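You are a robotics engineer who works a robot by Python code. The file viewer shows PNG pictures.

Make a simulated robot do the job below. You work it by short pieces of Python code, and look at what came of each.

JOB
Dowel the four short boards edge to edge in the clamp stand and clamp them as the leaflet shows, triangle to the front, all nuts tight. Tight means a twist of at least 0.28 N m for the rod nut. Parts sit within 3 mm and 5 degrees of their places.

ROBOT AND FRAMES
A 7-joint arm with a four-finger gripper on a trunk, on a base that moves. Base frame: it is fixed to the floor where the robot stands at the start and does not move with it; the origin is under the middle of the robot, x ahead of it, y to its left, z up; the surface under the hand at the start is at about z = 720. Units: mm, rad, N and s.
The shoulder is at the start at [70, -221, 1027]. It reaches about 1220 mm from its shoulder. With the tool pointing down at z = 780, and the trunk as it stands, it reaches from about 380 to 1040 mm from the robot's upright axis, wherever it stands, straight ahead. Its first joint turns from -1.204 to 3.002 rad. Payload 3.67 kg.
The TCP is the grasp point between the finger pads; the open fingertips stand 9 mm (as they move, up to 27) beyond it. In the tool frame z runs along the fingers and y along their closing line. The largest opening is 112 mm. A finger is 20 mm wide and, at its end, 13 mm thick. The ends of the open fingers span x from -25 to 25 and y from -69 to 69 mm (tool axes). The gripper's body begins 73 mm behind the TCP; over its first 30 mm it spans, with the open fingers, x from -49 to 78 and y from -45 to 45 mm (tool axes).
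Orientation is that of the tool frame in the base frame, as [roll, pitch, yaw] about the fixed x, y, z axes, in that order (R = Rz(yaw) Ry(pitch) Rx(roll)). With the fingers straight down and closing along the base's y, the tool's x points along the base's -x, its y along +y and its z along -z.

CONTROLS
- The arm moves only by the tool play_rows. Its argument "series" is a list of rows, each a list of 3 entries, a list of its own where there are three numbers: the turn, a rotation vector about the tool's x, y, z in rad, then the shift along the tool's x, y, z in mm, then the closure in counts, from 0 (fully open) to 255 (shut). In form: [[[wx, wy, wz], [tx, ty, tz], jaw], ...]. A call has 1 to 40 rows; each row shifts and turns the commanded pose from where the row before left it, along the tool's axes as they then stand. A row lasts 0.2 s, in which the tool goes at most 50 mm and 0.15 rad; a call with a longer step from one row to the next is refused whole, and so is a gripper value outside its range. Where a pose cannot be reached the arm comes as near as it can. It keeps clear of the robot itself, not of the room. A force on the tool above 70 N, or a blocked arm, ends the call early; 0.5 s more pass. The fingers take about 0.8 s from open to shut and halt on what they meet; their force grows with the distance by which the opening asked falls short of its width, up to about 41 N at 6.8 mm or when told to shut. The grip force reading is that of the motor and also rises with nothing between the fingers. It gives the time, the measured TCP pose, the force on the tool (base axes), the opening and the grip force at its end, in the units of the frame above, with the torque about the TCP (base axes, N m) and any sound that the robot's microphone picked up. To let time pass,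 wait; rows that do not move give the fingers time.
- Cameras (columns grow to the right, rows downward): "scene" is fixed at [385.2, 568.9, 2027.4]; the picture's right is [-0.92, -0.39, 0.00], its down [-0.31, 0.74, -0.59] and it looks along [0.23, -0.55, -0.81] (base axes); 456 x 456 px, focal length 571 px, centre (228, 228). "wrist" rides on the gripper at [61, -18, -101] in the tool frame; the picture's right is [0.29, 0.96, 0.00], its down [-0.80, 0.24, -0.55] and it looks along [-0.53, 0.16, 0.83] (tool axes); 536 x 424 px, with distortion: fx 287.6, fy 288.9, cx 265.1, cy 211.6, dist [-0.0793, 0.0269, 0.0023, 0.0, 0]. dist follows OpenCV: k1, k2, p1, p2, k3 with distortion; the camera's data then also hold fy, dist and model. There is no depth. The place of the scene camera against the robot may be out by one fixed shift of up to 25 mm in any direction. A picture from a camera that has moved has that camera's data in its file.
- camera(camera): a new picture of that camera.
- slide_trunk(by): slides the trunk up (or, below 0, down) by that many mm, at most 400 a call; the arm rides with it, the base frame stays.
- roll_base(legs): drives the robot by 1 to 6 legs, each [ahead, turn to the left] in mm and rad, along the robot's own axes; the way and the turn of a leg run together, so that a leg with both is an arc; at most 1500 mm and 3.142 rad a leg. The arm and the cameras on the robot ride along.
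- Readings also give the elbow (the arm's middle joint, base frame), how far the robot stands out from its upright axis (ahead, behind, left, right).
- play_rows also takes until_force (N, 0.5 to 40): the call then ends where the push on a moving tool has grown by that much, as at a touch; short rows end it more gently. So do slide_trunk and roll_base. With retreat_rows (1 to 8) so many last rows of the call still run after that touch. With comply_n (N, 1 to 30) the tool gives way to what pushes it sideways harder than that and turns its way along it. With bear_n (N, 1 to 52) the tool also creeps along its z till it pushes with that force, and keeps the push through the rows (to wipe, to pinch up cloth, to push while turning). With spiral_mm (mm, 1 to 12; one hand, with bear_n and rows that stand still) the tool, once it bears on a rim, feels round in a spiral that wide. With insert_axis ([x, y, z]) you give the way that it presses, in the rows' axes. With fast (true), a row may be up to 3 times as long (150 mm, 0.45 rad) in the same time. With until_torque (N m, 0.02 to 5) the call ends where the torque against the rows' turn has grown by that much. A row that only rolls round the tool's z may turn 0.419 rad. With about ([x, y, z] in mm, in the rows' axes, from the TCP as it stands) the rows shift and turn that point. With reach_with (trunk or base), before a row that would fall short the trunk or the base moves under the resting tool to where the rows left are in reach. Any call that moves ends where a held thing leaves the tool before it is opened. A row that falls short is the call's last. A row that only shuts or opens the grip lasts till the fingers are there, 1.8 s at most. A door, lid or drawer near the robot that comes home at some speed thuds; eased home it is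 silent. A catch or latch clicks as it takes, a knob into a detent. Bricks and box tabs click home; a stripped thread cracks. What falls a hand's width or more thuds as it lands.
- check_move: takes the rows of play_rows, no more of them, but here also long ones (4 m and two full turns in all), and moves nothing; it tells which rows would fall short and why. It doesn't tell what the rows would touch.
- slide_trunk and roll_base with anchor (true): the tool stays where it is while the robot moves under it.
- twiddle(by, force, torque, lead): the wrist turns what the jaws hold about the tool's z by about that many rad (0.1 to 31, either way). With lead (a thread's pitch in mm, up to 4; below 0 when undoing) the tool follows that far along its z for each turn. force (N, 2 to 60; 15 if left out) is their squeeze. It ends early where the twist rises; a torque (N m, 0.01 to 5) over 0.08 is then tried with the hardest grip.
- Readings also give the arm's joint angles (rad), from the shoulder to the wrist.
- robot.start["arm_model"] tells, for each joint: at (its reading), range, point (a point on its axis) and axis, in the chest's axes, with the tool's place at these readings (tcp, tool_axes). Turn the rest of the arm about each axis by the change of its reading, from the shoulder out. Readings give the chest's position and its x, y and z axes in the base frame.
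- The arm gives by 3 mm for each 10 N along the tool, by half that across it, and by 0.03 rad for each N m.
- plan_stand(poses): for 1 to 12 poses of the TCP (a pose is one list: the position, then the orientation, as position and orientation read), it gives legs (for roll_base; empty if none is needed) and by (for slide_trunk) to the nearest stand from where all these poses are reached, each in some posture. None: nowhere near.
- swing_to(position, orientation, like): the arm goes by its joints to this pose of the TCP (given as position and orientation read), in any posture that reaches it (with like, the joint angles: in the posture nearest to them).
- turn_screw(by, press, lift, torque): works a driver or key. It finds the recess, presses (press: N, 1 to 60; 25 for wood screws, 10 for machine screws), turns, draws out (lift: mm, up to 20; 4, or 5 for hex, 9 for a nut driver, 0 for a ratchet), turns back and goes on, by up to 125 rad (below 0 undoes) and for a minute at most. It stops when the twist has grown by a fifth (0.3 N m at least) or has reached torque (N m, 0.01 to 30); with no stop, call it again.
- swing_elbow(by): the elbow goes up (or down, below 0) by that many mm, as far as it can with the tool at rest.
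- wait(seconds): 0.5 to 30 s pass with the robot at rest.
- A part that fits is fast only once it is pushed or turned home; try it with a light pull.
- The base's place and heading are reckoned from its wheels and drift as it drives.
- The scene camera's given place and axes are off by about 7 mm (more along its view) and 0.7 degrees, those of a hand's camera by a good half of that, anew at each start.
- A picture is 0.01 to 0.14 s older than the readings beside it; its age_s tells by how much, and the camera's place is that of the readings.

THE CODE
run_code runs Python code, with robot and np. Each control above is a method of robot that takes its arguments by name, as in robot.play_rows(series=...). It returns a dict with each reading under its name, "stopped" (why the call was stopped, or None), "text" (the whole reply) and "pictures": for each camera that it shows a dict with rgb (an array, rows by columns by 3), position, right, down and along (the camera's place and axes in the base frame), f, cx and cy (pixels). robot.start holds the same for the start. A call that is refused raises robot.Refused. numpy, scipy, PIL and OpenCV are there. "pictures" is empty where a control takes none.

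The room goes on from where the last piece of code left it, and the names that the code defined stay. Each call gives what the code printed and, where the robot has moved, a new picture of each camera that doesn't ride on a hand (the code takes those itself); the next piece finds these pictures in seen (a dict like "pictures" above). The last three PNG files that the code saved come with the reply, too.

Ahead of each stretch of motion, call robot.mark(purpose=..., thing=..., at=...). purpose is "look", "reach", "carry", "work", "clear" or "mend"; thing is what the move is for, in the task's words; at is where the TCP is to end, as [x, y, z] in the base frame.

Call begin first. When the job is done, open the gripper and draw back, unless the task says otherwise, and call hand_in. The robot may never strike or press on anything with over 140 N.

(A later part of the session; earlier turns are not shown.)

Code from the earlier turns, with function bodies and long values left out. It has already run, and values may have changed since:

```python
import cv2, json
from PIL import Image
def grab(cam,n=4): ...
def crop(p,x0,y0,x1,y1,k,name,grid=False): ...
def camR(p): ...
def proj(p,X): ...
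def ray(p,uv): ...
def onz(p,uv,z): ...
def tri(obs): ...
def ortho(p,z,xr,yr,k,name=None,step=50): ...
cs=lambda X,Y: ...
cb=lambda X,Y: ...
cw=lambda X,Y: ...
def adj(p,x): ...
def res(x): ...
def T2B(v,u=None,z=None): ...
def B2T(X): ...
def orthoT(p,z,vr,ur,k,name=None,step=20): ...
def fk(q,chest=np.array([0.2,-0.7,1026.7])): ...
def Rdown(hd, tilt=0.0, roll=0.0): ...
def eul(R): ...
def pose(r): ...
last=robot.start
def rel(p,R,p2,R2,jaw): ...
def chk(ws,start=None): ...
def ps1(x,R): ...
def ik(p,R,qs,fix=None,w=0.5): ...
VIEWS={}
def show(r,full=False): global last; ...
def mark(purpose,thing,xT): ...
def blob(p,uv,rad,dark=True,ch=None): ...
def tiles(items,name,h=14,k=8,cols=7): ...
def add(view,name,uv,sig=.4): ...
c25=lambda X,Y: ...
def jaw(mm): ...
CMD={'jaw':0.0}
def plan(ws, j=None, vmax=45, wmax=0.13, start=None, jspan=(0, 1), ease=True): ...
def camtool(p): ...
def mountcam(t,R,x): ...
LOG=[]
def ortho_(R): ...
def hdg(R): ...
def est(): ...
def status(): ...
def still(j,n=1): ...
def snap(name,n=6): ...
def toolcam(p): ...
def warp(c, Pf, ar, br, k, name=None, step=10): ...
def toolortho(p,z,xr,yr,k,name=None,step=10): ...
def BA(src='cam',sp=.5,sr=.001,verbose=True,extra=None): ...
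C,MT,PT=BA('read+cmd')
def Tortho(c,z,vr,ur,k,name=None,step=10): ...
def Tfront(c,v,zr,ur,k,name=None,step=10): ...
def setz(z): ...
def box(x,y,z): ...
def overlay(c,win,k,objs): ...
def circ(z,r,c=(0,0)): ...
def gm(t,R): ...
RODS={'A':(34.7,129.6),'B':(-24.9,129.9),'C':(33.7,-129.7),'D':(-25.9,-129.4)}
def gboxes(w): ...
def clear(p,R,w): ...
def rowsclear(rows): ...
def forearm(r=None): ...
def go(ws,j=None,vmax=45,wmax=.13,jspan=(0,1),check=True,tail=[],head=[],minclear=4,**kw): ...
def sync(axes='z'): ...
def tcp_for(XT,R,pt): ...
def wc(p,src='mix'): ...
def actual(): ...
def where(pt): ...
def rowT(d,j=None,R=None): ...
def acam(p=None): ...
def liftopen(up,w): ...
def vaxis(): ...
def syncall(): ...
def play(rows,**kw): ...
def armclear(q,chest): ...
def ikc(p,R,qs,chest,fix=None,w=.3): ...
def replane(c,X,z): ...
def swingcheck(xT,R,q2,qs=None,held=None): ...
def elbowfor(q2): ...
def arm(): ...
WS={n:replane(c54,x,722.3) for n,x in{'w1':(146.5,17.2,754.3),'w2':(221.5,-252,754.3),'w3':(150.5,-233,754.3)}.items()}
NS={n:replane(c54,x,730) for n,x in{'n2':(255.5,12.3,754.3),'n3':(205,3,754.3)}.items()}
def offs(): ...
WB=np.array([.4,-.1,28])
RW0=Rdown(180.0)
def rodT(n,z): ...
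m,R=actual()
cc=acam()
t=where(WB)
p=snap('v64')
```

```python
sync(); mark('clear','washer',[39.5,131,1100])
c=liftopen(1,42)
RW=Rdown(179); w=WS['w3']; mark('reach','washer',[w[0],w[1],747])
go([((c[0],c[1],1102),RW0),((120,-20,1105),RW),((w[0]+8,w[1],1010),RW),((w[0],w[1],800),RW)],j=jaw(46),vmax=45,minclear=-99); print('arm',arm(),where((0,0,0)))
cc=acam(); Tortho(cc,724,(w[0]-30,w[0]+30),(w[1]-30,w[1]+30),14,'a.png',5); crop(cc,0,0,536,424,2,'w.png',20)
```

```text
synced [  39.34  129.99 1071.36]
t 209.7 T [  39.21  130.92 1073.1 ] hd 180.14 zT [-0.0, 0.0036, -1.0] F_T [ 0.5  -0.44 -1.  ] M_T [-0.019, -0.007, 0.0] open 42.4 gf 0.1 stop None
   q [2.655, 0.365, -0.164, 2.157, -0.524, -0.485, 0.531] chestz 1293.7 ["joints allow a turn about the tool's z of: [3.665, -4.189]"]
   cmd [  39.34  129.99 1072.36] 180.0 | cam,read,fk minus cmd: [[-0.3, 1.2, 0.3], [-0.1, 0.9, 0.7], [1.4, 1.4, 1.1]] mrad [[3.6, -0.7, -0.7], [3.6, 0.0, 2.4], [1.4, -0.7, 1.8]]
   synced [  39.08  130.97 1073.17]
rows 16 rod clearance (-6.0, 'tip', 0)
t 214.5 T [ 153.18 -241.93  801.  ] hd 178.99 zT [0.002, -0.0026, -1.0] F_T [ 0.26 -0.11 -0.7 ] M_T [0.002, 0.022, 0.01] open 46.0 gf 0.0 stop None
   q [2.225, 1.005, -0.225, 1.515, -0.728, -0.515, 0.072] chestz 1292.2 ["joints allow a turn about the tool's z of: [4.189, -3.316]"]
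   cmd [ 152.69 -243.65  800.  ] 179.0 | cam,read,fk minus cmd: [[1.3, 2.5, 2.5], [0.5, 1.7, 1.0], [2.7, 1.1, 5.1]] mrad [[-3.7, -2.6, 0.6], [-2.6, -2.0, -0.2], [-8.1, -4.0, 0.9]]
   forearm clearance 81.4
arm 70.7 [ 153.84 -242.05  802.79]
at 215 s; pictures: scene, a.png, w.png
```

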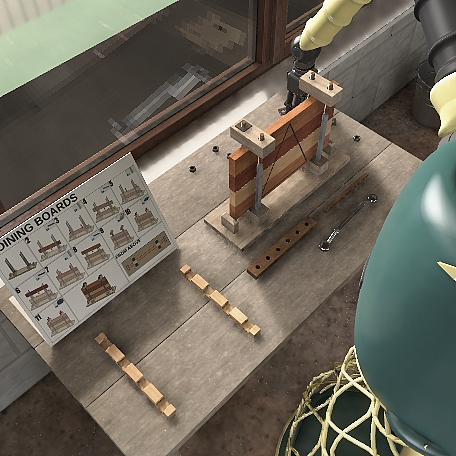

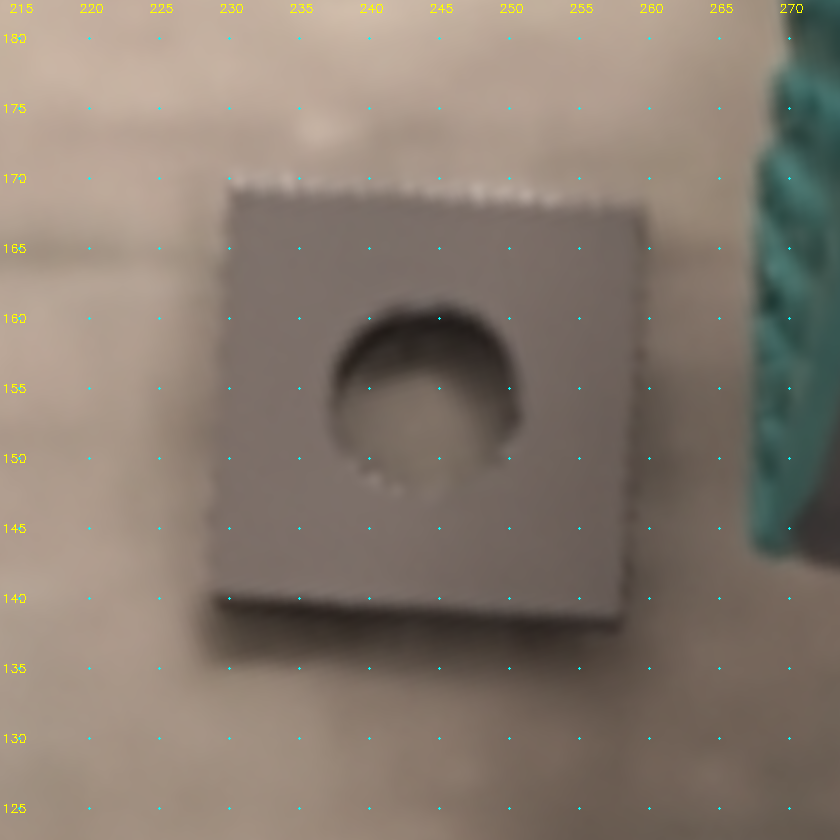

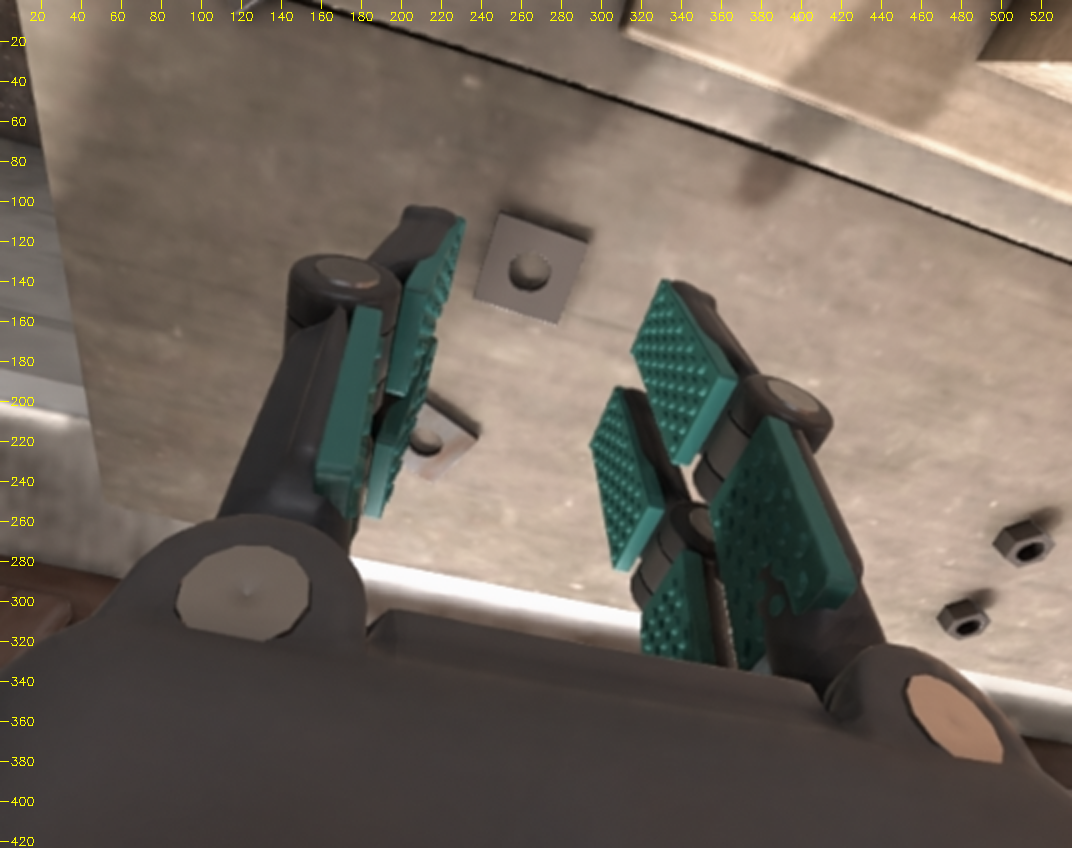

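```python
def pickflat(w,hd,wopen,wexp,ztouch=747.5,push=1.2):
    RW=Rdown(hd); o=offs()*.7
    go([((w[0]+o[0],w[1]+o[1],ztouch+5.5+o[2]),RW)],j=jaw(wopen),vmax=25)
    t=where((0,0,0)); d=np.clip([w[0]-t[0],w[1]-t[1]],-2,2)*.7
    r=play([rowT((d[0],d[1],-2))]+[rowT((0,0,-2))]*6,until_force=4)
    if not r['stopped']: raise RuntimeError('no touch')
    sync(); print('arm',arm(),where((0,0,0)))
    r=play([[[0,0,0],[0,0,push],jaw(wopen-4)]]+still(255))
    if not wexp[0]<r['opening']<wexp[1]: raise RuntimeError('odd opening')
pickflat((154.1,-244.1),177,38,(28.5,31.5))
p=snap('v65'); a=toolortho(p,24.3,(-25,25),(-25,25),12,None,5)
mark('carry','washer onto the front left rod',[-21.2,130.8,1071])
c=B2T(CMD['p'])
go([(c+[0,0,30],CMD['R']),(c+[5,0,270],RW0),((110,-60,1105),RW0),((30,75,1110),RW0),(tcp_for(rodT('B',1078)+[3,-5,0],RW0,WB),RW0),(tcp_for(rodT('B',1067)+[0,-1,0],RW0,WB),RW0)],vmax=44,minclear=2)
print(where(WB)); m,R=actual(); rt=R.T@(T2B(rodT('B',1057.8))-m); print('rod in tool',rt)
p=snap('v66'); b=toolortho(p,24.3,(-25,25),(-25,25),12,None,5); c_=toolortho(p,rt[2],(-25,25),(-25,25),12,None,5); Image.fromarray(np.hstack([a,b,c_])).save('a.png')
```

```text
rows 3 rod clearance (90.4, 'ball', 0)
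t 215.6 T [ 152.91 -247.65  746.8 ] hd 176.99 zT [-0.0017, 0.0057, -1.0] F_T [-1.04  0.98  1.7 ] M_T [-0.048, -0.041, 0.01] open 38.0 gf 0.1 stop None
   q [2.058, 1.026, -0.115, 1.442, -0.695, -0.483, 0.068] chestz 1293.9 ["joints allow a turn about the tool's z of: [4.189, -3.316]"]
   cmd [ 153.29 -245.22  751.05] 177.0 | cam,read,fk minus cmd: [[0.9, -1.8, -3.6], [-0.4, -2.4, -4.2], [1.6, -4.6, 2.5]] mrad [[4.5, 2.1, -2.1], [5.7, 1.7, -0.3], [-2.7, -1.6, 2.0]]
   forearm clearance 69.8
t 216.6 T [ 153.   -243.08  750.3 ] hd 177.1 zT [-0.0019, 0.0017, -1.0] F_T [-0.28  0.96  0.5 ] M_T [0.002, -0.032, -0.01] open 38.3 gf 0.0 stop stopped in row 3: the force on the tool changed by as much as was asked; the commanded pose now lies on the row's line, as far along as the tool got
   q [2.073, 1.012, -0.134, 1.461, -0.696, -0.471, 0.082] chestz 1294.7 ["joints allow a turn about the tool's z of: [4.189, -3.316]", "stopped in row 3: the force on the tool changed by as much as was asked; the commanded pose now lies on the row's line, as far along as the tool got"]
   cmd [ 153.61 -243.82  737.05] 177.0 | cam,read,fk minus cmd: [[0.5, 1.0, 12.8], [-0.6, 0.7, 13.3], [2.6, -3.1, 21.4]] mrad [[2.3, -0.6, -1.0], [1.7, 1.9, 1.7], [-7.2, -3.4, 2.1]]
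   synced [ 153.61 -243.82  752.33]
arm 62.3 [ 154.04 -244.28  752.74]
t 217.9 T [ 154.39 -242.52  747.9 ] hd 177.1 zT [-0.0039, 0.0018, -1.0] F_T [-0.02 -0.76  1.4 ] M_T [0.004, -0.009, 0.01] open 29.9 gf 40.9 stop None
   q [2.046, 1.028, -0.103, 1.433, -0.689, -0.487, 0.061] chestz 1293.4 ["joints allow a turn about the tool's z of: [4.189, -3.316]"]
   cmd [ 153.61 -243.82  751.13] 177.0 | cam,read,fk minus cmd: [[-0.1, 0.4, -3.3], [0.8, 1.3, -3.2], [1.0, 1.0, -0.7]] mrad [[1.7, 0.4, -0.5], [1.8, 3.9, 1.7], [0.3, -0.5, 2.1]]
rows 18 rod clearance (4.0, 'tip', 17)
t 222.6 T [ -21.89  127.59 1090.2 ] hd 179.91 zT [0.0, 0.0006, -1.0] F_T [-1.   -0.19  0.8 ] M_T [0.009, 0.004, -0.01] open 29.9 gf 40.1 stop None
   q [2.751, 0.318, -0.199, 2.297, -0.513, -0.438, 0.545] chestz 1292.2 ["joints allow a turn about the tool's z of: [3.316, -4.189]"]
   cmd [ -20.8  129.7 1095. ] 180.0 | cam,read,fk minus cmd: [[-1.1, 0.2, -3.9], [-1.1, -2.1, -4.8], [-0.1, -0.6, -3.9]] mrad [[-0.1, -0.5, -2.2], [0.6, -0.0, -1.6], [-0.3, -1.6, -0.9]]
   forearm clearance 205.7
[ -22.24  128.49 1062.86]
rod in tool [-0.63  2.02 33.06]
at 223 s; pictures: scene, a.png
```

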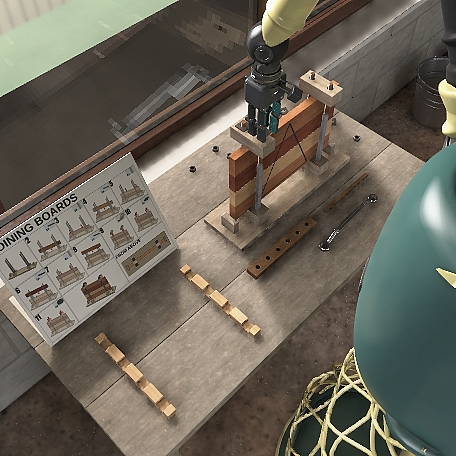

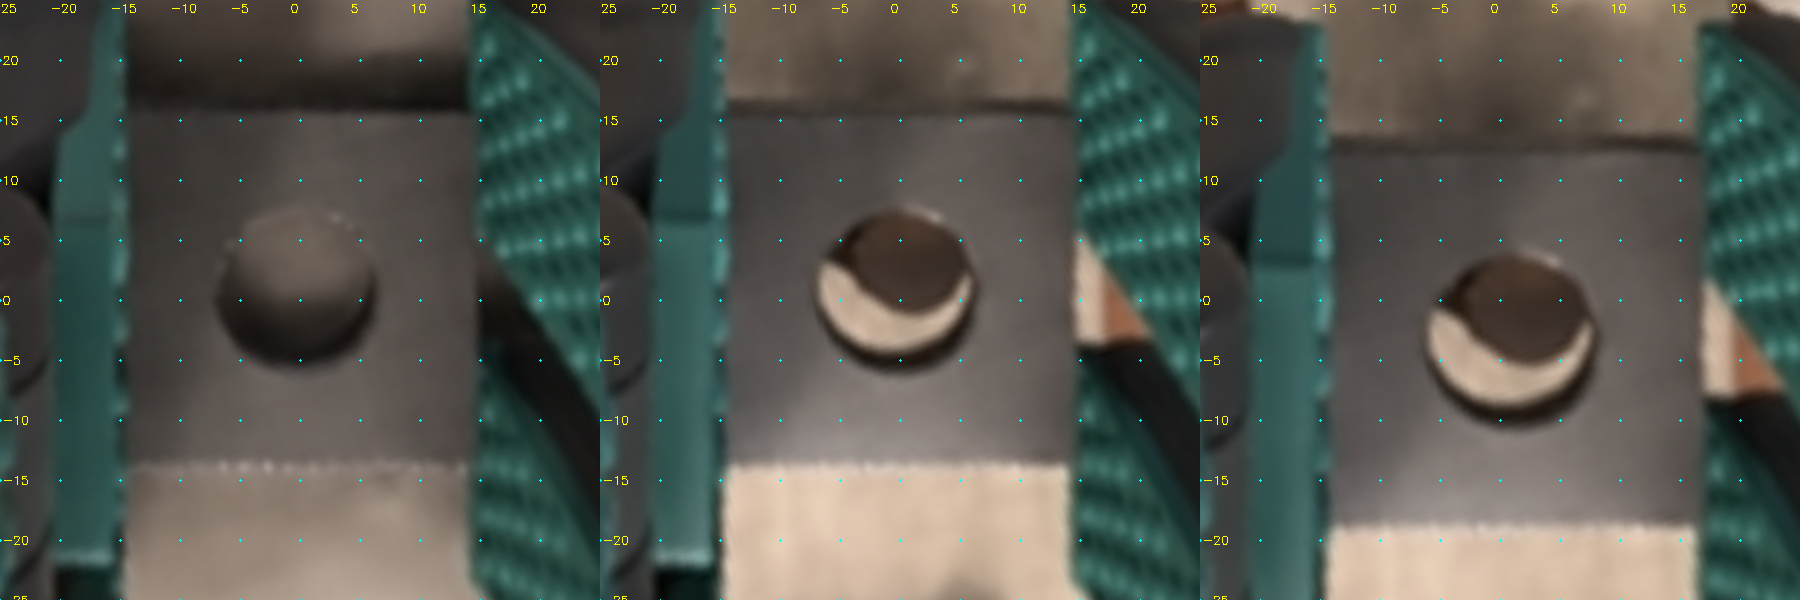

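```python
def est():
    w=robot.camera(camera='wrist')['pictures']['wrist']; a,Ra=camtool(w); b,Rb=pose(last)
    c,Rc,_,_=fk(np.array(last['joint angles']),np.zeros(3)); A=ortho_(np.array(last['chest axes']).T)
    return (a,b,A@c+np.array(last['chest position'])),(Ra,Rb,ortho_(A@Rc))
mark('work','washer down the front left rod',[-20.5,130.8,1071])
play([[[0,0,0],[-1.0,2.5,3.0],255]]); WB=np.array([.8,-.1,28]); print(where(WB)); m,R=actual(); rt=R.T@(T2B(rodT('B',1057.8))-m); print(rt)
p=snap('v67'); toolortho(p,rt[2],(-15,15),(-15,15),22,'a.png',5);
```

```text
t 223.4 T [ -20.94  131.1  1087.6 ] hd 179.91 zT [0.0, 0.0006, -1.0] F_T [ 1.41  0.25 -0.8 ] M_T [0.028, 0.011, 0.01] open 29.9 gf 40.7 stop None
   q [2.742, 0.314, -0.194, 2.295, -0.51, -0.433, 0.546] chestz 1292.2 ["joints allow a turn about the tool's z of: [3.316, -4.189]"]
   cmd [ -19.8  132.2 1092. ] 180.0 | cam,read,fk minus cmd: [[0.3, -1.2, -3.4], [-1.1, -1.1, -4.4], [-0.8, -0.6, -3.7]] mrad [[0.9, -0.4, -1.3], [0.6, -0.0, -1.6], [-0.5, -0.9, -0.2]]
[ -21.45  130.99 1060.24]
[ 0.55 -0.49 30.44]
at 223 s; pictures: scene, a.png
```

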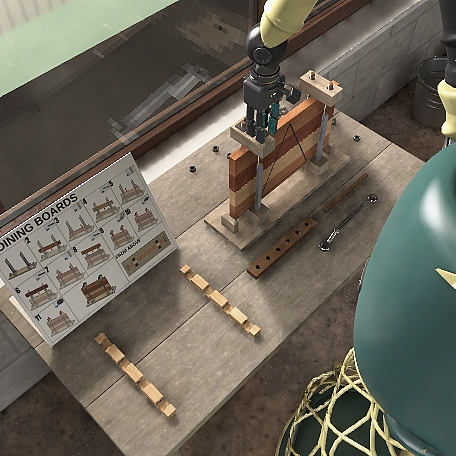

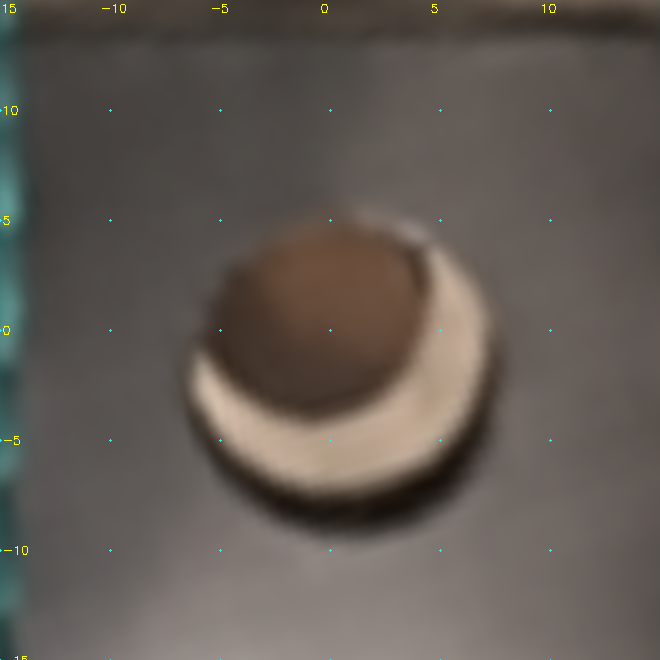

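```python
r=play([[[0,0,0],[0,-.4,2],255]]+[rowT((0,0,-2.6))]*8,until_force=6); sync(); print(where(WB))
p=snap('v68'); a=toolortho(p,24.3,(-25,25),(-25,25),14,'a.png',5)
```

```text
t 225.6 T [ -20.16  132.39 1071.9 ] hd 180.02 zT [-0.002, -0.0006, -1.0] F_T [-0.64 -1.88  2.  ] M_T [-0.015, 0.037, -0.04] open 29.9 gf 41.2 stop stopped in row 9: the force on the tool changed by as much as was asked; the commanded pose now lies on the row's line, as far along as the tool got
   q [2.705, 0.309, -0.197, 2.295, -0.513, -0.394, 0.55] chestz 1292.2 ["joints allow a turn about the tool's z of: [3.491, -4.189]", "stopped in row 9: the force on the tool changed by as much as was asked; the commanded pose now lies on the row's line, as far along as the tool got"]
   cmd [ -19.8  131.8 1069.2] 180.0 | cam,read,fk minus cmd: [[0.6, 0.0, 2.8], [-0.4, 0.6, 2.7], [-0.2, -0.4, 2.6]] mrad [[-0.4, -1.0, -3.4], [-0.6, 2.0, 0.4], [-0.6, -1.7, -1.9]]
   synced [ -19.8   131.8  1072.01]
[ -20.87  131.65 1044.01]
at 226 s; pictures: scene, a.png
```

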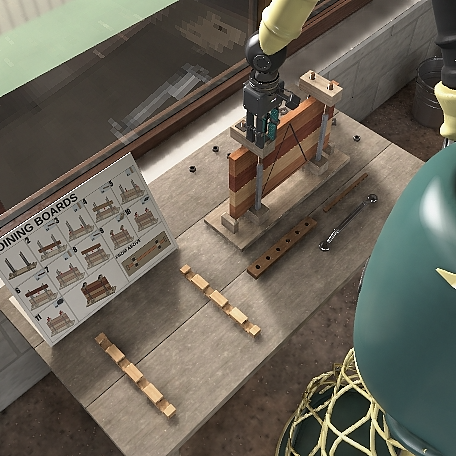

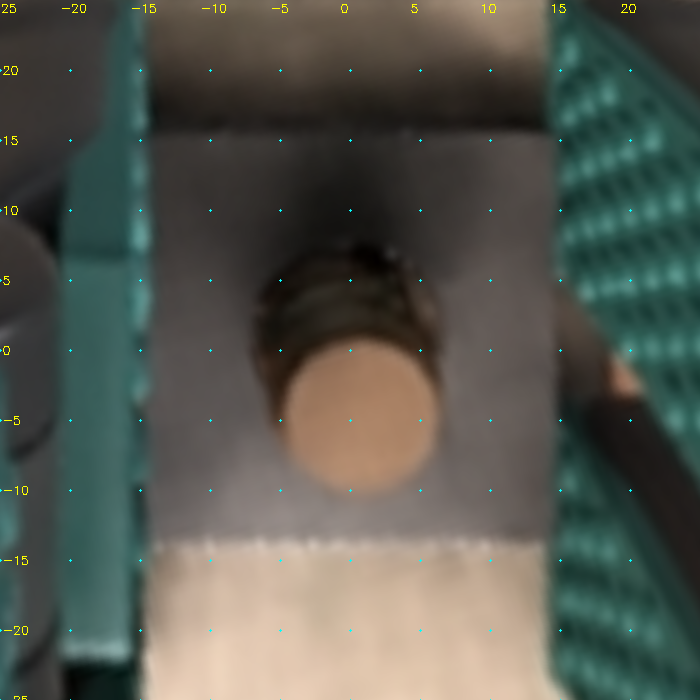

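```python
mark('clear','washer',[-20,131,1100])
c=liftopen(1,42)
RW=Rdown(153.9); w=WS['w2']+[1,0,0]; mark('reach','washer',[w[0],w[1],747])
go([((c[0],c[1],1104),RW0),((130,-90,1105),Rdown(168)),((w[0]-5,w[1]+10,980),RW),((w[0],w[1],800),RW)],j=jaw(46),vmax=45,minclear=-99,tail=still(jaw(46))); print('arm',arm(),where((0,0,0)))
cc=acam(); Tortho(cc,724,(w[0]-30,w[0]+30),(w[1]-30,w[1]+30),14,'a.png',5);
```

```text
t 227.1 T [ -19.32  131.65 1073.1 ] hd 179.91 zT [0.0, 0.0016, -1.0] F_T [ 0.11  0.8  -0.5 ] M_T [-0.007, -0.035, 0.02] open 42.5 gf 0.0 stop None
   q [2.709, 0.309, -0.195, 2.295, -0.511, -0.4, 0.548] chestz 1292.2 ["joints allow a turn about the tool's z of: [3.491, -4.189]"]
   cmd [ -19.8   131.8  1073.01] 180.0 | cam,read,fk minus cmd: [[-0.2, 1.2, -0.1], [0.5, -0.2, 0.1], [-0.5, 0.5, 0.8]] mrad [[0.7, -1.3, -3.5], [1.6, -0.0, -1.6], [-0.7, -0.1, 0.0]]
   synced [ -20.21  132.08 1073.32]
rows 18 rod clearance (-6.0, 'tip', 0)
t 232.4 T [ 228.88 -264.31  798.4 ] hd 153.95 zT [-0.0021, 0.0003, -1.0] F_T [ 1.51 -0.25  0.2 ] M_T [-0.006, 0.041, 0.03] open 45.4 gf 0.1 stop None
   q [2.032, 0.941, -0.127, 1.262, -0.435, -0.623, 0.272] chestz 1293.4 ["joints allow a turn about the tool's z of: [3.491, -3.491]"]
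   cmd [ 229.65 -263.98  800.  ] 153.9 | cam,read,fk minus cmd: [[0.5, 0.3, -3.2], [-0.8, -0.3, -1.6], [-0.7, 0.8, -0.3]] mrad [[1.8, -0.4, -3.0], [0.3, 2.1, 0.9], [0.7, -0.2, 1.8]]
   forearm clearance 111.0
arm 115.3 [ 229.06 -263.93  798.44]
at 232 s; pictures: scene, a.png
```

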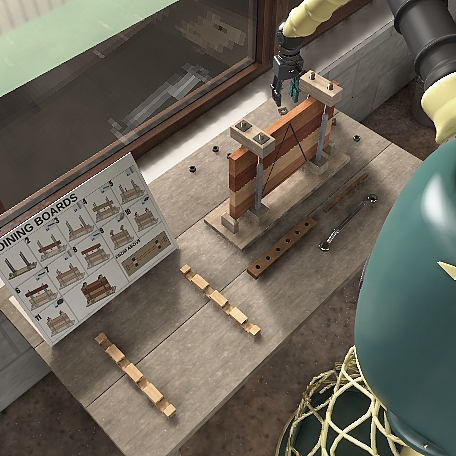

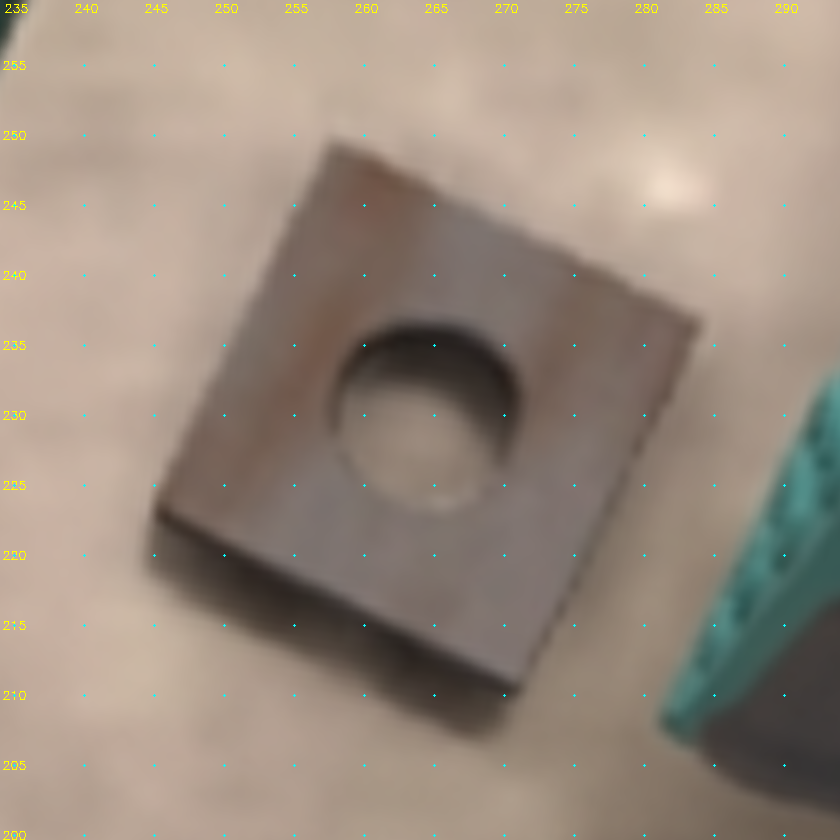

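```python
def pickflat(w,hd,wopen,wexp,ztouch=747.0,push=1.2):
    RW=Rdown(hd); o=offs()*.7
    go([((w[0]+o[0],w[1]+o[1],ztouch+7+o[2]),RW)],j=jaw(wopen),vmax=17)
    t=where((0,0,0)); d=np.clip([w[0]-t[0],w[1]-t[1]],-2,2)*.6
    r=play([rowT((d[0],d[1],-2))]+[rowT((0,0,-2))]*7,until_force=4)
    if not r['stopped']: raise RuntimeError('no touch')
    sync(); print('arm',arm(),where((0,0,0)))
    r=play([[[0,0,0],[0,0,push],jaw(wopen-4)]]+still(255))
    if not wexp[0]<r['opening']<wexp[1]: raise RuntimeError('odd opening')
def overrod(n,name):
    print(where(WB)); m,R=actual(); rt=R.T@(T2B(rodT(n,1057.8))-m); print('rod in tool',rt)
    p=snap(name); b=toolortho(p,24.3,(-20,20),(-20,20),17,None,5); c_=toolortho(p,rt[2],(-20,20),(-20,20),17,None,5); Image.fromarray(np.hstack([b,c_])).save('a.png')
pickflat((230.8,-264.6),153.9,38,(28.5,31.5))
mark('carry','washer onto the back right rod',[38.7,-129.4,1070])
c=B2T(CMD['p']); WB=np.array([.5,-.1,28])
go([(c+[0,0,30],CMD['R']),((200,-240,1000),Rdown(168)),((110,-175,1105),RW0),(tcp_for(rodT('C',1078)+[4,-3,0],RW0,WB),RW0),(tcp_for(rodT('C',1068),RW0,WB),RW0)],vmax=44,minclear=2)
overrod('C','v69'); cc=acam(); Tortho(cc,1057.8,(-45,60),(-160,-105),8,'b.png',5);
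```

```text
rows 4 rod clearance (138.0, 'cam', 0)
t 234.8 T [ 230.9  -263.17  755.  ] hd 153.84 zT [-0.0002, 0.0019, -1.0] F_T [ 0.09  0.04 -0.4 ] M_T [0.022, -0.002, 0.0] open 38.1 gf 0.1 stop None
   q [1.936, 0.944, -0.061, 1.225, -0.438, -0.6, 0.283] chestz 1288.9 ["joints allow a turn about the tool's z of: [3.491, -3.491]"]
   cmd [ 231.21 -264.64  755.09] 153.9 | cam,read,fk minus cmd: [[0.7, 1.3, 0.4], [-0.3, 1.5, -0.1], [-0.3, 0.9, 1.0]] mrad [[0.0, 1.3, -4.3], [1.9, 0.2, -1.1], [-0.3, 2.0, -2.6]]
   forearm clearance 89.9
t 236.6 T [ 231.9  -264.06  747.7 ] hd 153.84 zT [-0.002, 0.0028, -1.0] F_T [-0.05 -0.67  0.2 ] M_T [0.022, -0.002, -0.03] open 38.1 gf 0.1 stop stopped in row 6: the force on the tool changed by as much as was asked; the commanded pose now lies on the row's line, as far along as the tool got
   q [1.888, 0.955, -0.024, 1.187, -0.424, -0.611, 0.26] chestz 1288.6 ["joints allow a turn about the tool's z of: [3.491, -3.491]", "stopped in row 6: the force on the tool changed by as much as was asked; the commanded pose now lies on the row's line, as far along as the tool got"]
   cmd [ 231.11 -265.26  739.09] 153.9 | cam,read,fk minus cmd: [[0.3, 2.3, 7.3], [0.8, 1.2, 8.6], [0.1, 0.3, 8.2]] mrad [[1.1, 1.8, -3.3], [2.8, 2.0, -1.1], [0.5, 3.0, -3.1]]
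   synced [ 231.11 -265.26  747.31]
arm 91.5 [ 231.31 -264.13  747.29]
t 237.5 T [ 230.88 -264.47  748.4 ] hd 153.84 zT [0.0039, -0.0012, -1.0] F_T [-0.72 -2.23  2.1 ] M_T [0.039, 0.037, 0.02] open 29.8 gf 39.8 stop None
   q [1.887, 0.955, -0.023, 1.187, -0.424, -0.604, 0.258] chestz 1289.2 ["joints allow a turn about the tool's z of: [3.491, -3.491]"]
   cmd [ 231.11 -265.26  746.11] 153.9 | cam,read,fk minus cmd: [[-0.0, 1.8, -0.2], [-0.2, 0.8, 2.3], [-0.3, 1.4, 3.2]] mrad [[-2.5, -1.6, -2.8], [-1.2, -3.9, -1.1], [-2.4, -4.4, -0.9]]
rows 13 rod clearance (5.0, 'tip', 12)
t 239.5 T [ 196.52 -235.21  987.  ] hd 167.53 zT [0.008, -0.0055, -1.0] F_T [-0.39  0.7   0.2 ] M_T [-0.026, 0.065, 0.02] open 0.1 gf 33.3 stop stopped in row 8: the held thing left the tool; the commanded pose is now the measured one
   q [2.532, 0.864, -0.4, 1.525, -0.562, -0.723, 0.162] chestz 1296.2 ["joints allow a turn about the tool's z of: [3.84, -3.491]", 'heard: thud', 'stopped in row 8: the held thing left the tool; the commanded pose is now the measured one']
   cmd [  38.8 -129.3 1096. ] 180.0 | cam,read,fk minus cmd: [[159.0, -105.2, -110.0], [157.7, -105.9, -109.0], [158.1, -105.6, -108.7]] mrad [[-6.6, -9.8, -220.4], [-4.6, -8.6, -217.6], [-7.0, -7.1, -218.5]]
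Traceback (most recent call last):
  File "code104", line 17, in <module>
    go([(c+[0,0,30],CMD['R']),((200,-240,1000),Rdown(168)),((110,-175,1105),RW0),(tcp_for(rodT('C',1078)+[4,-3,0],RW0,WB),RW0),(tcp_for(rodT('C',1068),RW0,WB),RW0)],vmax=44,minclear=2)
    ~~^^^^^^^^^^^^^^^^^^^^^^^^^^^^^^^^^^^^^^^^^^^^^^^^^^^^^^^^^^^^^^^^^^^^^^^^^^^^^^^^^^^^^^^^^^^^^^^^^^^^^^^^^^^^^^^^^^^^^^^^^^^^^^^^^^^^^^^^^^^^^^^^^^^^^^^^^^^^^^^^^^^^^^^^^^^^^^^^^^
  File "code27", line 30, in go
    r=play(rows,**kw); print('   forearm clearance',forearm()); return r
  File "code72", line 6, in play
    syncall(); raise RuntimeError('stopped: '+r['stopped'])
               ^^^^^^^^^^^^^^^^^^^^^^^^^^^^^^^^^^^^^^^^^^^^
RuntimeError: stopped: stopped in row 8: the held thing left the tool; the commanded pose is now the measured one
at 239 s; pictures: scene
```

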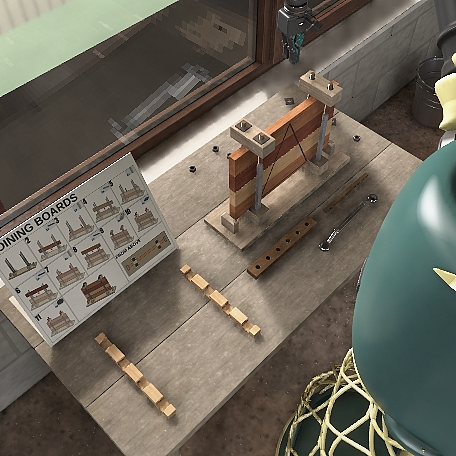

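```python
import inspect
s=grab('scene',10); c=dict(C['s0']); c['rgb']=s['rgb']
Image.fromarray(cv2.resize(s['rgb'],None,fx=2,fy=2,interpolation=cv2.INTER_CUBIC)).save('a.png')
Tortho(c,724,(-80,320),(-420,-120),2.5,'b.png',20)
p=snap('drop1',8); Image.fromarray(cv2.resize(p['rgb'],None,fx=2,fy=2,interpolation=cv2.INTER_CUBIC)).save('c.png')
print(WS,NS); print(last['text'])
```

```text
{'w1': array([148.41,  24.01, 722.3 ]), 'w2': array([ 228.65, -263.98,  722.3 ]), 'w3': array([ 152.69, -243.65,  722.3 ]), 'w4': array([  81. , -335. ,  722.3])} {'n2': array([262.73,  17.21, 730.  ]), 'n3': array([209.55,   7.42, 730.  ]), 'n1': array([254, 125, 730]), 'n4': array([ -26, -328,  730])}
time: 239.5
position: [774.6, -793.0, 987.0]
orientation: [-3.138, 0.009, 2.54]
force: [-0.1, 0.8, 0.2]
moment: [0.0, 0.07, 0.02]
opening: 0.1
grip_force: 33.3
joint angles: [2.532, 0.864, -0.4, 1.525, -0.562, -0.723, 0.162]
elbow: [471.2, -626.6, 1545.4]
joints allow a turn about the tool's z of: [3.84, -3.491]
trunk travel left (down, up): [-744.0, 96.0]
robot x, y, heading: [187.5, -1.7, -0.002]
stands out: [657.0, 280.0, 300.0, 853.0]
chest position: [188.8, 0.8, 1296.2]
chest axes: [[1.0, -0.0006, -0.0016], [0.0005, 1.0, -0.0016], [0.0016, 0.0016, 1.0]]
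heard: thud
stopped in row 8: the held thing left the tool; the commanded pose is now the measured one
at 239 s; pictures: a.png, b.png, c.png
```

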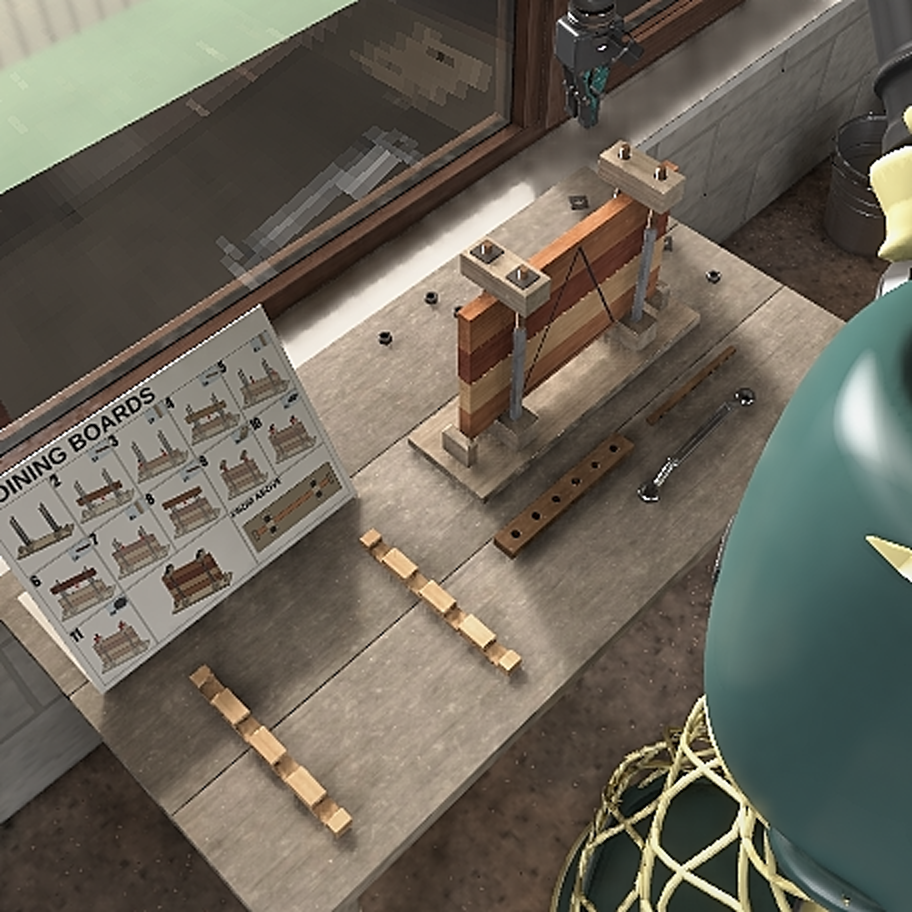

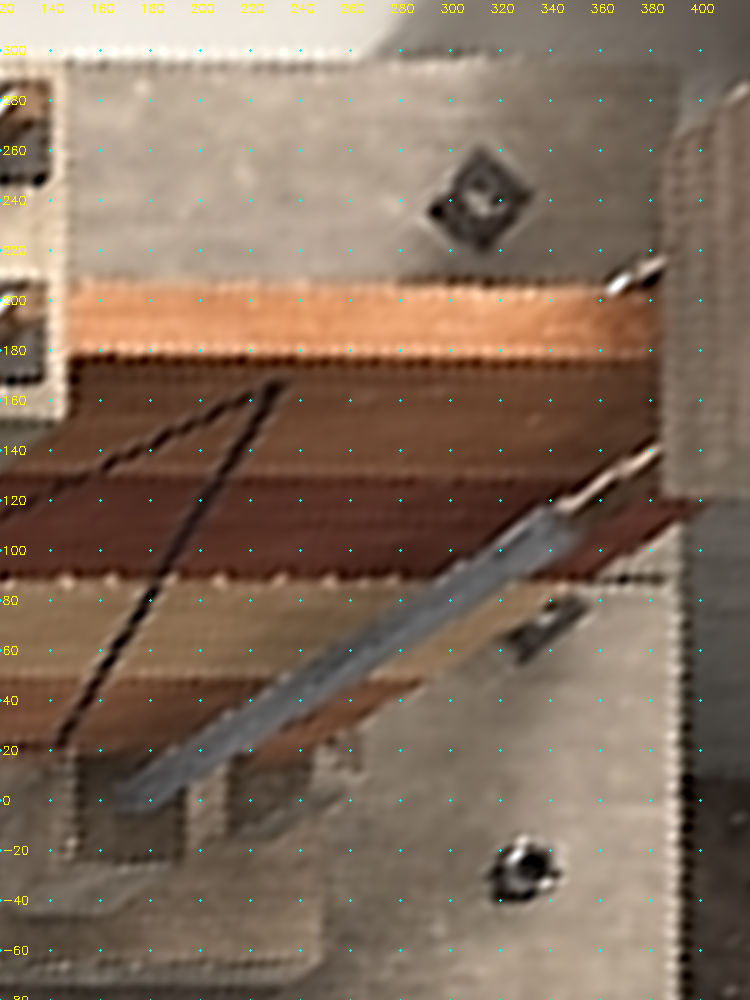

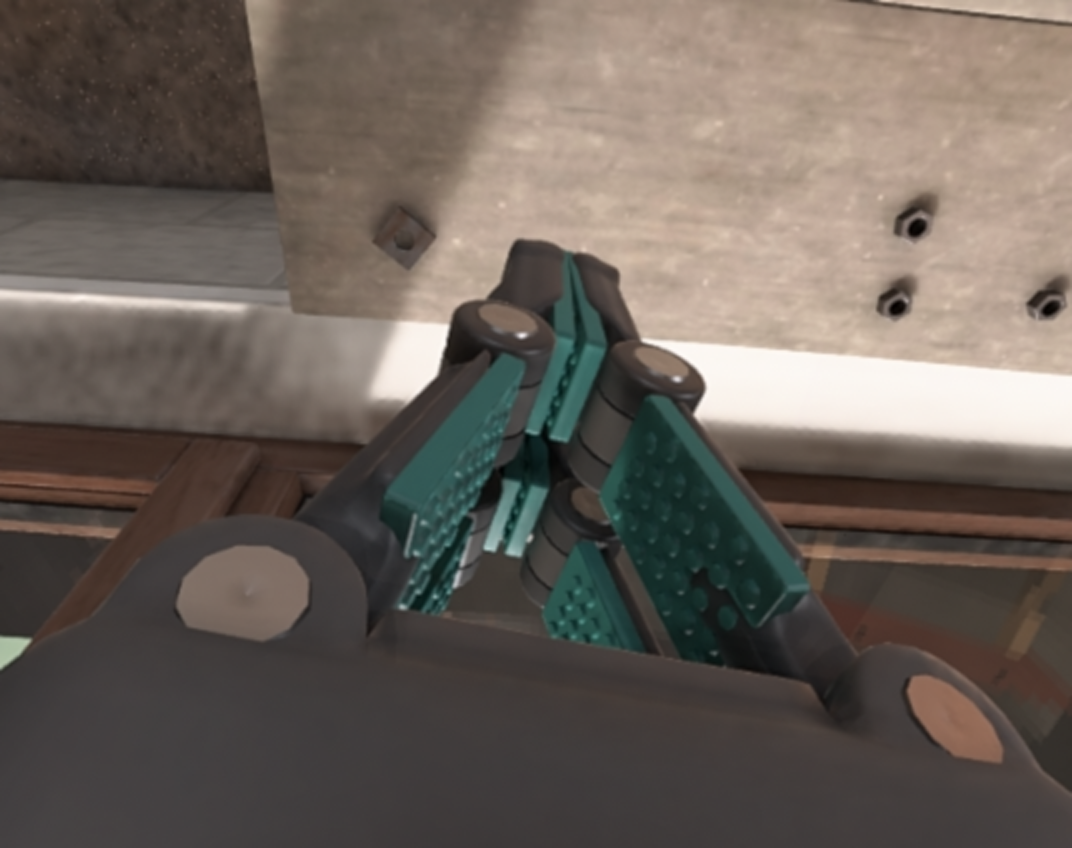

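```python
wc=acam(p)
a=Tortho(wc,724,(200,290),(-360,-270),8,None,10)
b=Tortho(wc,730,(180,290),(-20,150),6.55,None,10)
print(a.shape,b.shape)
h=min(a.shape[0],b.shape[0])
Image.fromarray(a).save('a.png');Image.fromarray(b).save('b.png')
print(list(VIEWS.keys())[-25:])
```

```text
(720, 720, 3) (721, 1114, 3)
['s46', 's47', 's48', 'v49', 'v50', 'v51', 's51', 'v52', 'v53', 'v54', 's55', 'v56', 'v57', 'v58', 'v59', 'v60', 'v61', 'v62', 'v63', 'v64', 'v65', 'v66', 'v67', 'v68', 'drop1']
at 239 s; pictures: a.png, b.png
```

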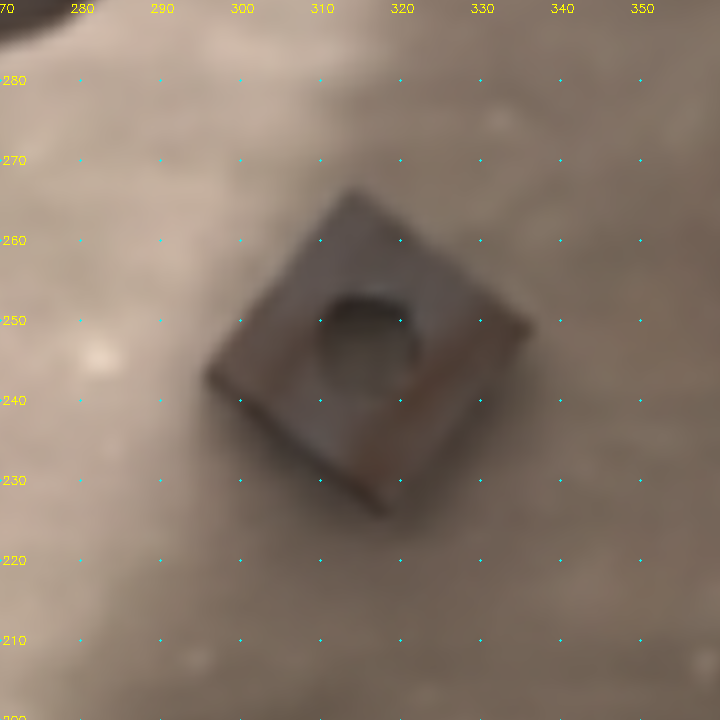

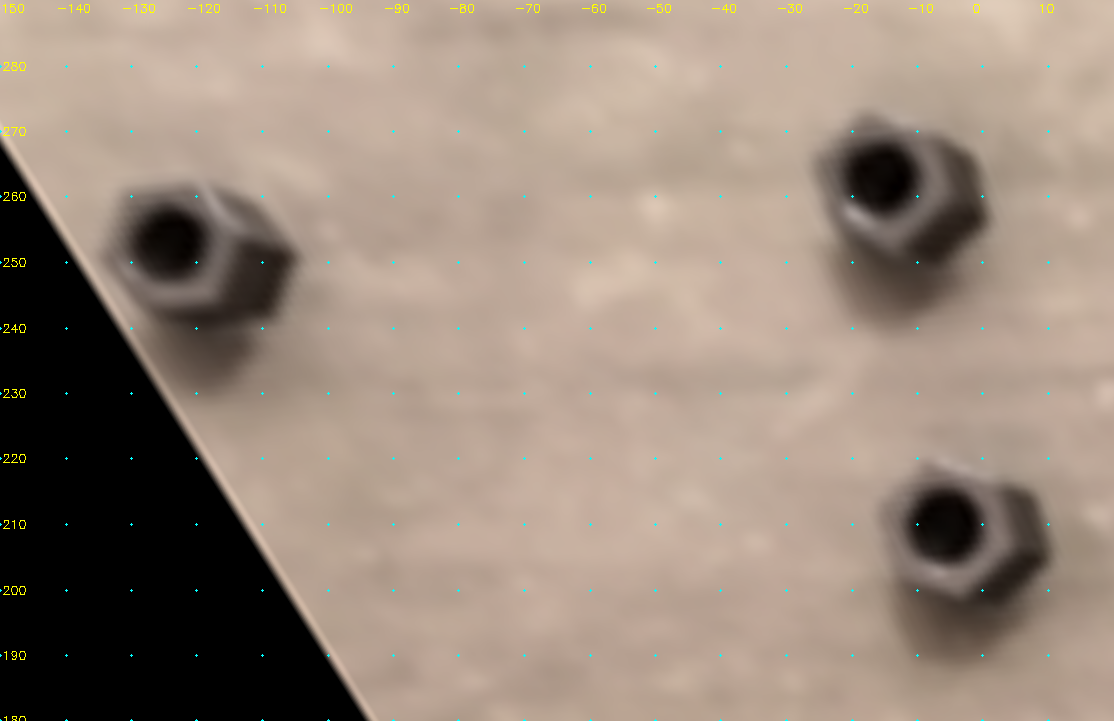

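```python
ims=[]
for k in ['v56','v57','v58','v59','v60','v61','v62','v63','v64','v65','v66','v67','v68']:
    q=VIEWS[k]; print(k,np.round(B2T(q['tcp']),1),q['opening'],round(hdg(q['R']),1))
for k in ['v57','v58','v62','v63','v64','v65','v67','v68']:
    q=VIEWS[k]; im=cv2.resize(q['rgb'][70:230,200:370],None,fx=2,fy=2,interpolation=cv2.INTER_CUBIC); cv2.putText(im,k,(5,20),0,.7,(255,255,0),2); ims.append(im)
Image.fromarray(np.vstack([np.hstack(ims[:4]),np.hstack(ims[4:])])).save('a.png')
for L in LOG[-12:]:
    r=L[4]; print(r['time'],np.round(B2T(L[0]),1),np.round(B2T(np.array(r['position'])),1),r['force'],r['opening'],r['grip_force'],r['stopped'])
```

```text
v56 [ 214.2 -154.6  755.9] 59.4 210.1
v57 [  54.8   54.2 1129.2] 44.6 179.8
v58 [  10.6  129.8 1048.9] 44.6 180.4
v59 [149.7  24.3 747.3] 37.6 190.0
v60 [149.3  23.5 746.6] 29.8 190.3
v61 [149.   25.  787.5] 29.8 190.3
v62 [  38.6  133.4 1092. ] 29.8 180.1
v63 [  38.7  128.5 1084.9] 29.8 180.1
v64 [  39.9  131.7 1071. ] 29.8 180.1
v65 [ 154.4 -242.5  747.9] 29.9 177.1
v66 [ -21.9  127.6 1090.2] 29.9 179.9
v67 [ -20.9  131.1 1087.6] 29.9 179.9
v68 [ -20.2  132.4 1071.9] 29.9 180.0
215.6 [ 153.3 -245.2  751. ] [ 152.9 -247.7  746.8] [-0.6, 1.3, 1.7] 38.0 0.1 None
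216.6 [ 153.6 -243.8  737. ] [ 153.  -243.1  750.3] [0.1, 1.0, 0.5] 38.3 0.0 stopped in row 3: the force on the tool changed by as much as was asked; the commanded pose now lies on the row's line, as far along as the tool got
217.9 [ 153.6 -243.8  751.1] [ 154.4 -242.5  747.9] [-0.3, -0.7, 1.4] 29.9 40.9 None
222.6 [ -20.8  129.7 1095. ] [ -21.9  127.6 1090.2] [-1.0, 0.2, 0.8] 29.9 40.1 None
223.4 [ -19.8  132.2 1092. ] [ -20.9  131.1 1087.6] [1.4, -0.3, -0.8] 29.9 40.7 None
225.6 [ -19.8  131.8 1069.2] [ -20.2  132.4 1071.9] [-1.3, -1.5, 2.0] 29.9 41.2 stopped in row 9: the force on the tool changed by as much as was asked; the commanded pose now lies on the row's line, as far along as the tool got
227.1 [ -19.8  131.8 1073. ] [ -19.3  131.6 1073.1] [0.4, 0.7, -0.5] 42.5 0.0 None
232.4 [ 229.6 -264.   800. ] [ 228.9 -264.3  798.4] [1.3, -0.8, 0.2] 45.4 0.1 None
234.8 [ 231.2 -264.6  755.1] [ 230.9 -263.2  755. ] [0.1, 0.0, -0.4] 38.1 0.1 None
236.6 [ 231.1 -265.3  739.1] [ 231.9 -264.1  747.7] [-0.3, -0.6, 0.2] 38.1 0.1 stopped in row 6: the force on the tool changed by as much as was asked; the commanded pose now lies on the row's line, as far along as the tool got
237.5 [ 231.1 -265.3  746.1] [ 230.9 -264.5  748.4] [-1.5, -1.8, 2.1] 29.8 39.8 None
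239.5 [  38.8 -129.3 1096. ] [ 196.5 -235.2  987. ] [-0.1, 0.8, 0.2] 0.1 33.3 stopped in row 8: the held thing left the tool; the commanded pose is now the measured one
at 239 s; pictures: a.png
```

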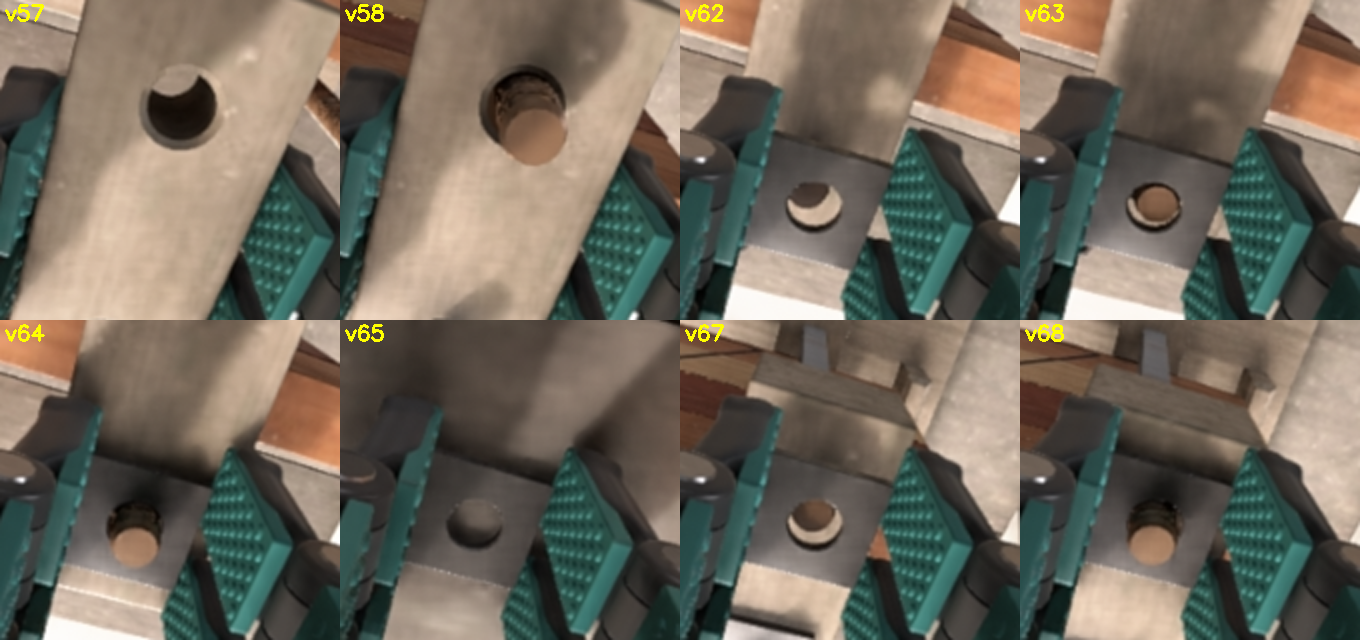

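```python
W=np.array([246.3,-316.0]); RW=Rdown(142)
mark('mend','dropped washer',(W[0],W[1],747))
r=go([((W[0]-6,W[1]+10,850),Rdown(146)),((W[0],W[1],790),RW)],j=jaw(42),vmax=45)
print(arm(),where((0,0,0)))
p=snap('v69'); wc=acam(p)
Tortho(wc,724,(W[0]-40,W[0]+40),(W[1]-40,W[1]+40),9,'a.png',10)
m,R=actual(); zt=(R.T@(T2B((W[0],W[1],724))-m)); print(zt)
toolortho(p,zt[2],(-30,30),(-30,30),12,'b.png',5)
```

```text
rows 6 rod clearance (105.0, 'cam', 0)
t 241.1 T [ 249.06 -328.95  781.9 ] hd 141.58 zT [0.002, 0.0106, -0.9999] F_T [-0.35 -0.47  0.4 ] M_T [-0.013, -0.102, -0.04] open 41.6 gf 0.1 stop None
   q [1.944, 0.986, -0.068, 1.119, -0.394, -0.682, 0.393] chestz 1300.4 ["joints allow a turn about the tool's z of: [3.316, -3.665]"]
   cmd [ 246.3 -316.   790. ] 142.0 | cam,read,fk minus cmd: [[3.2, -11.1, -9.5], [2.8, -13.0, -8.1], [3.3, -11.0, -8.3]] mrad [[12.3, -3.1, -9.9], [10.6, -2.0, -7.4], [11.3, -3.6, -6.8]]
   forearm clearance 136.0
159.7 [ 249.11 -327.96  781.55]
[ 9.36  6.99 57.68]
at 241 s; pictures: scene, a.png, b.png
```

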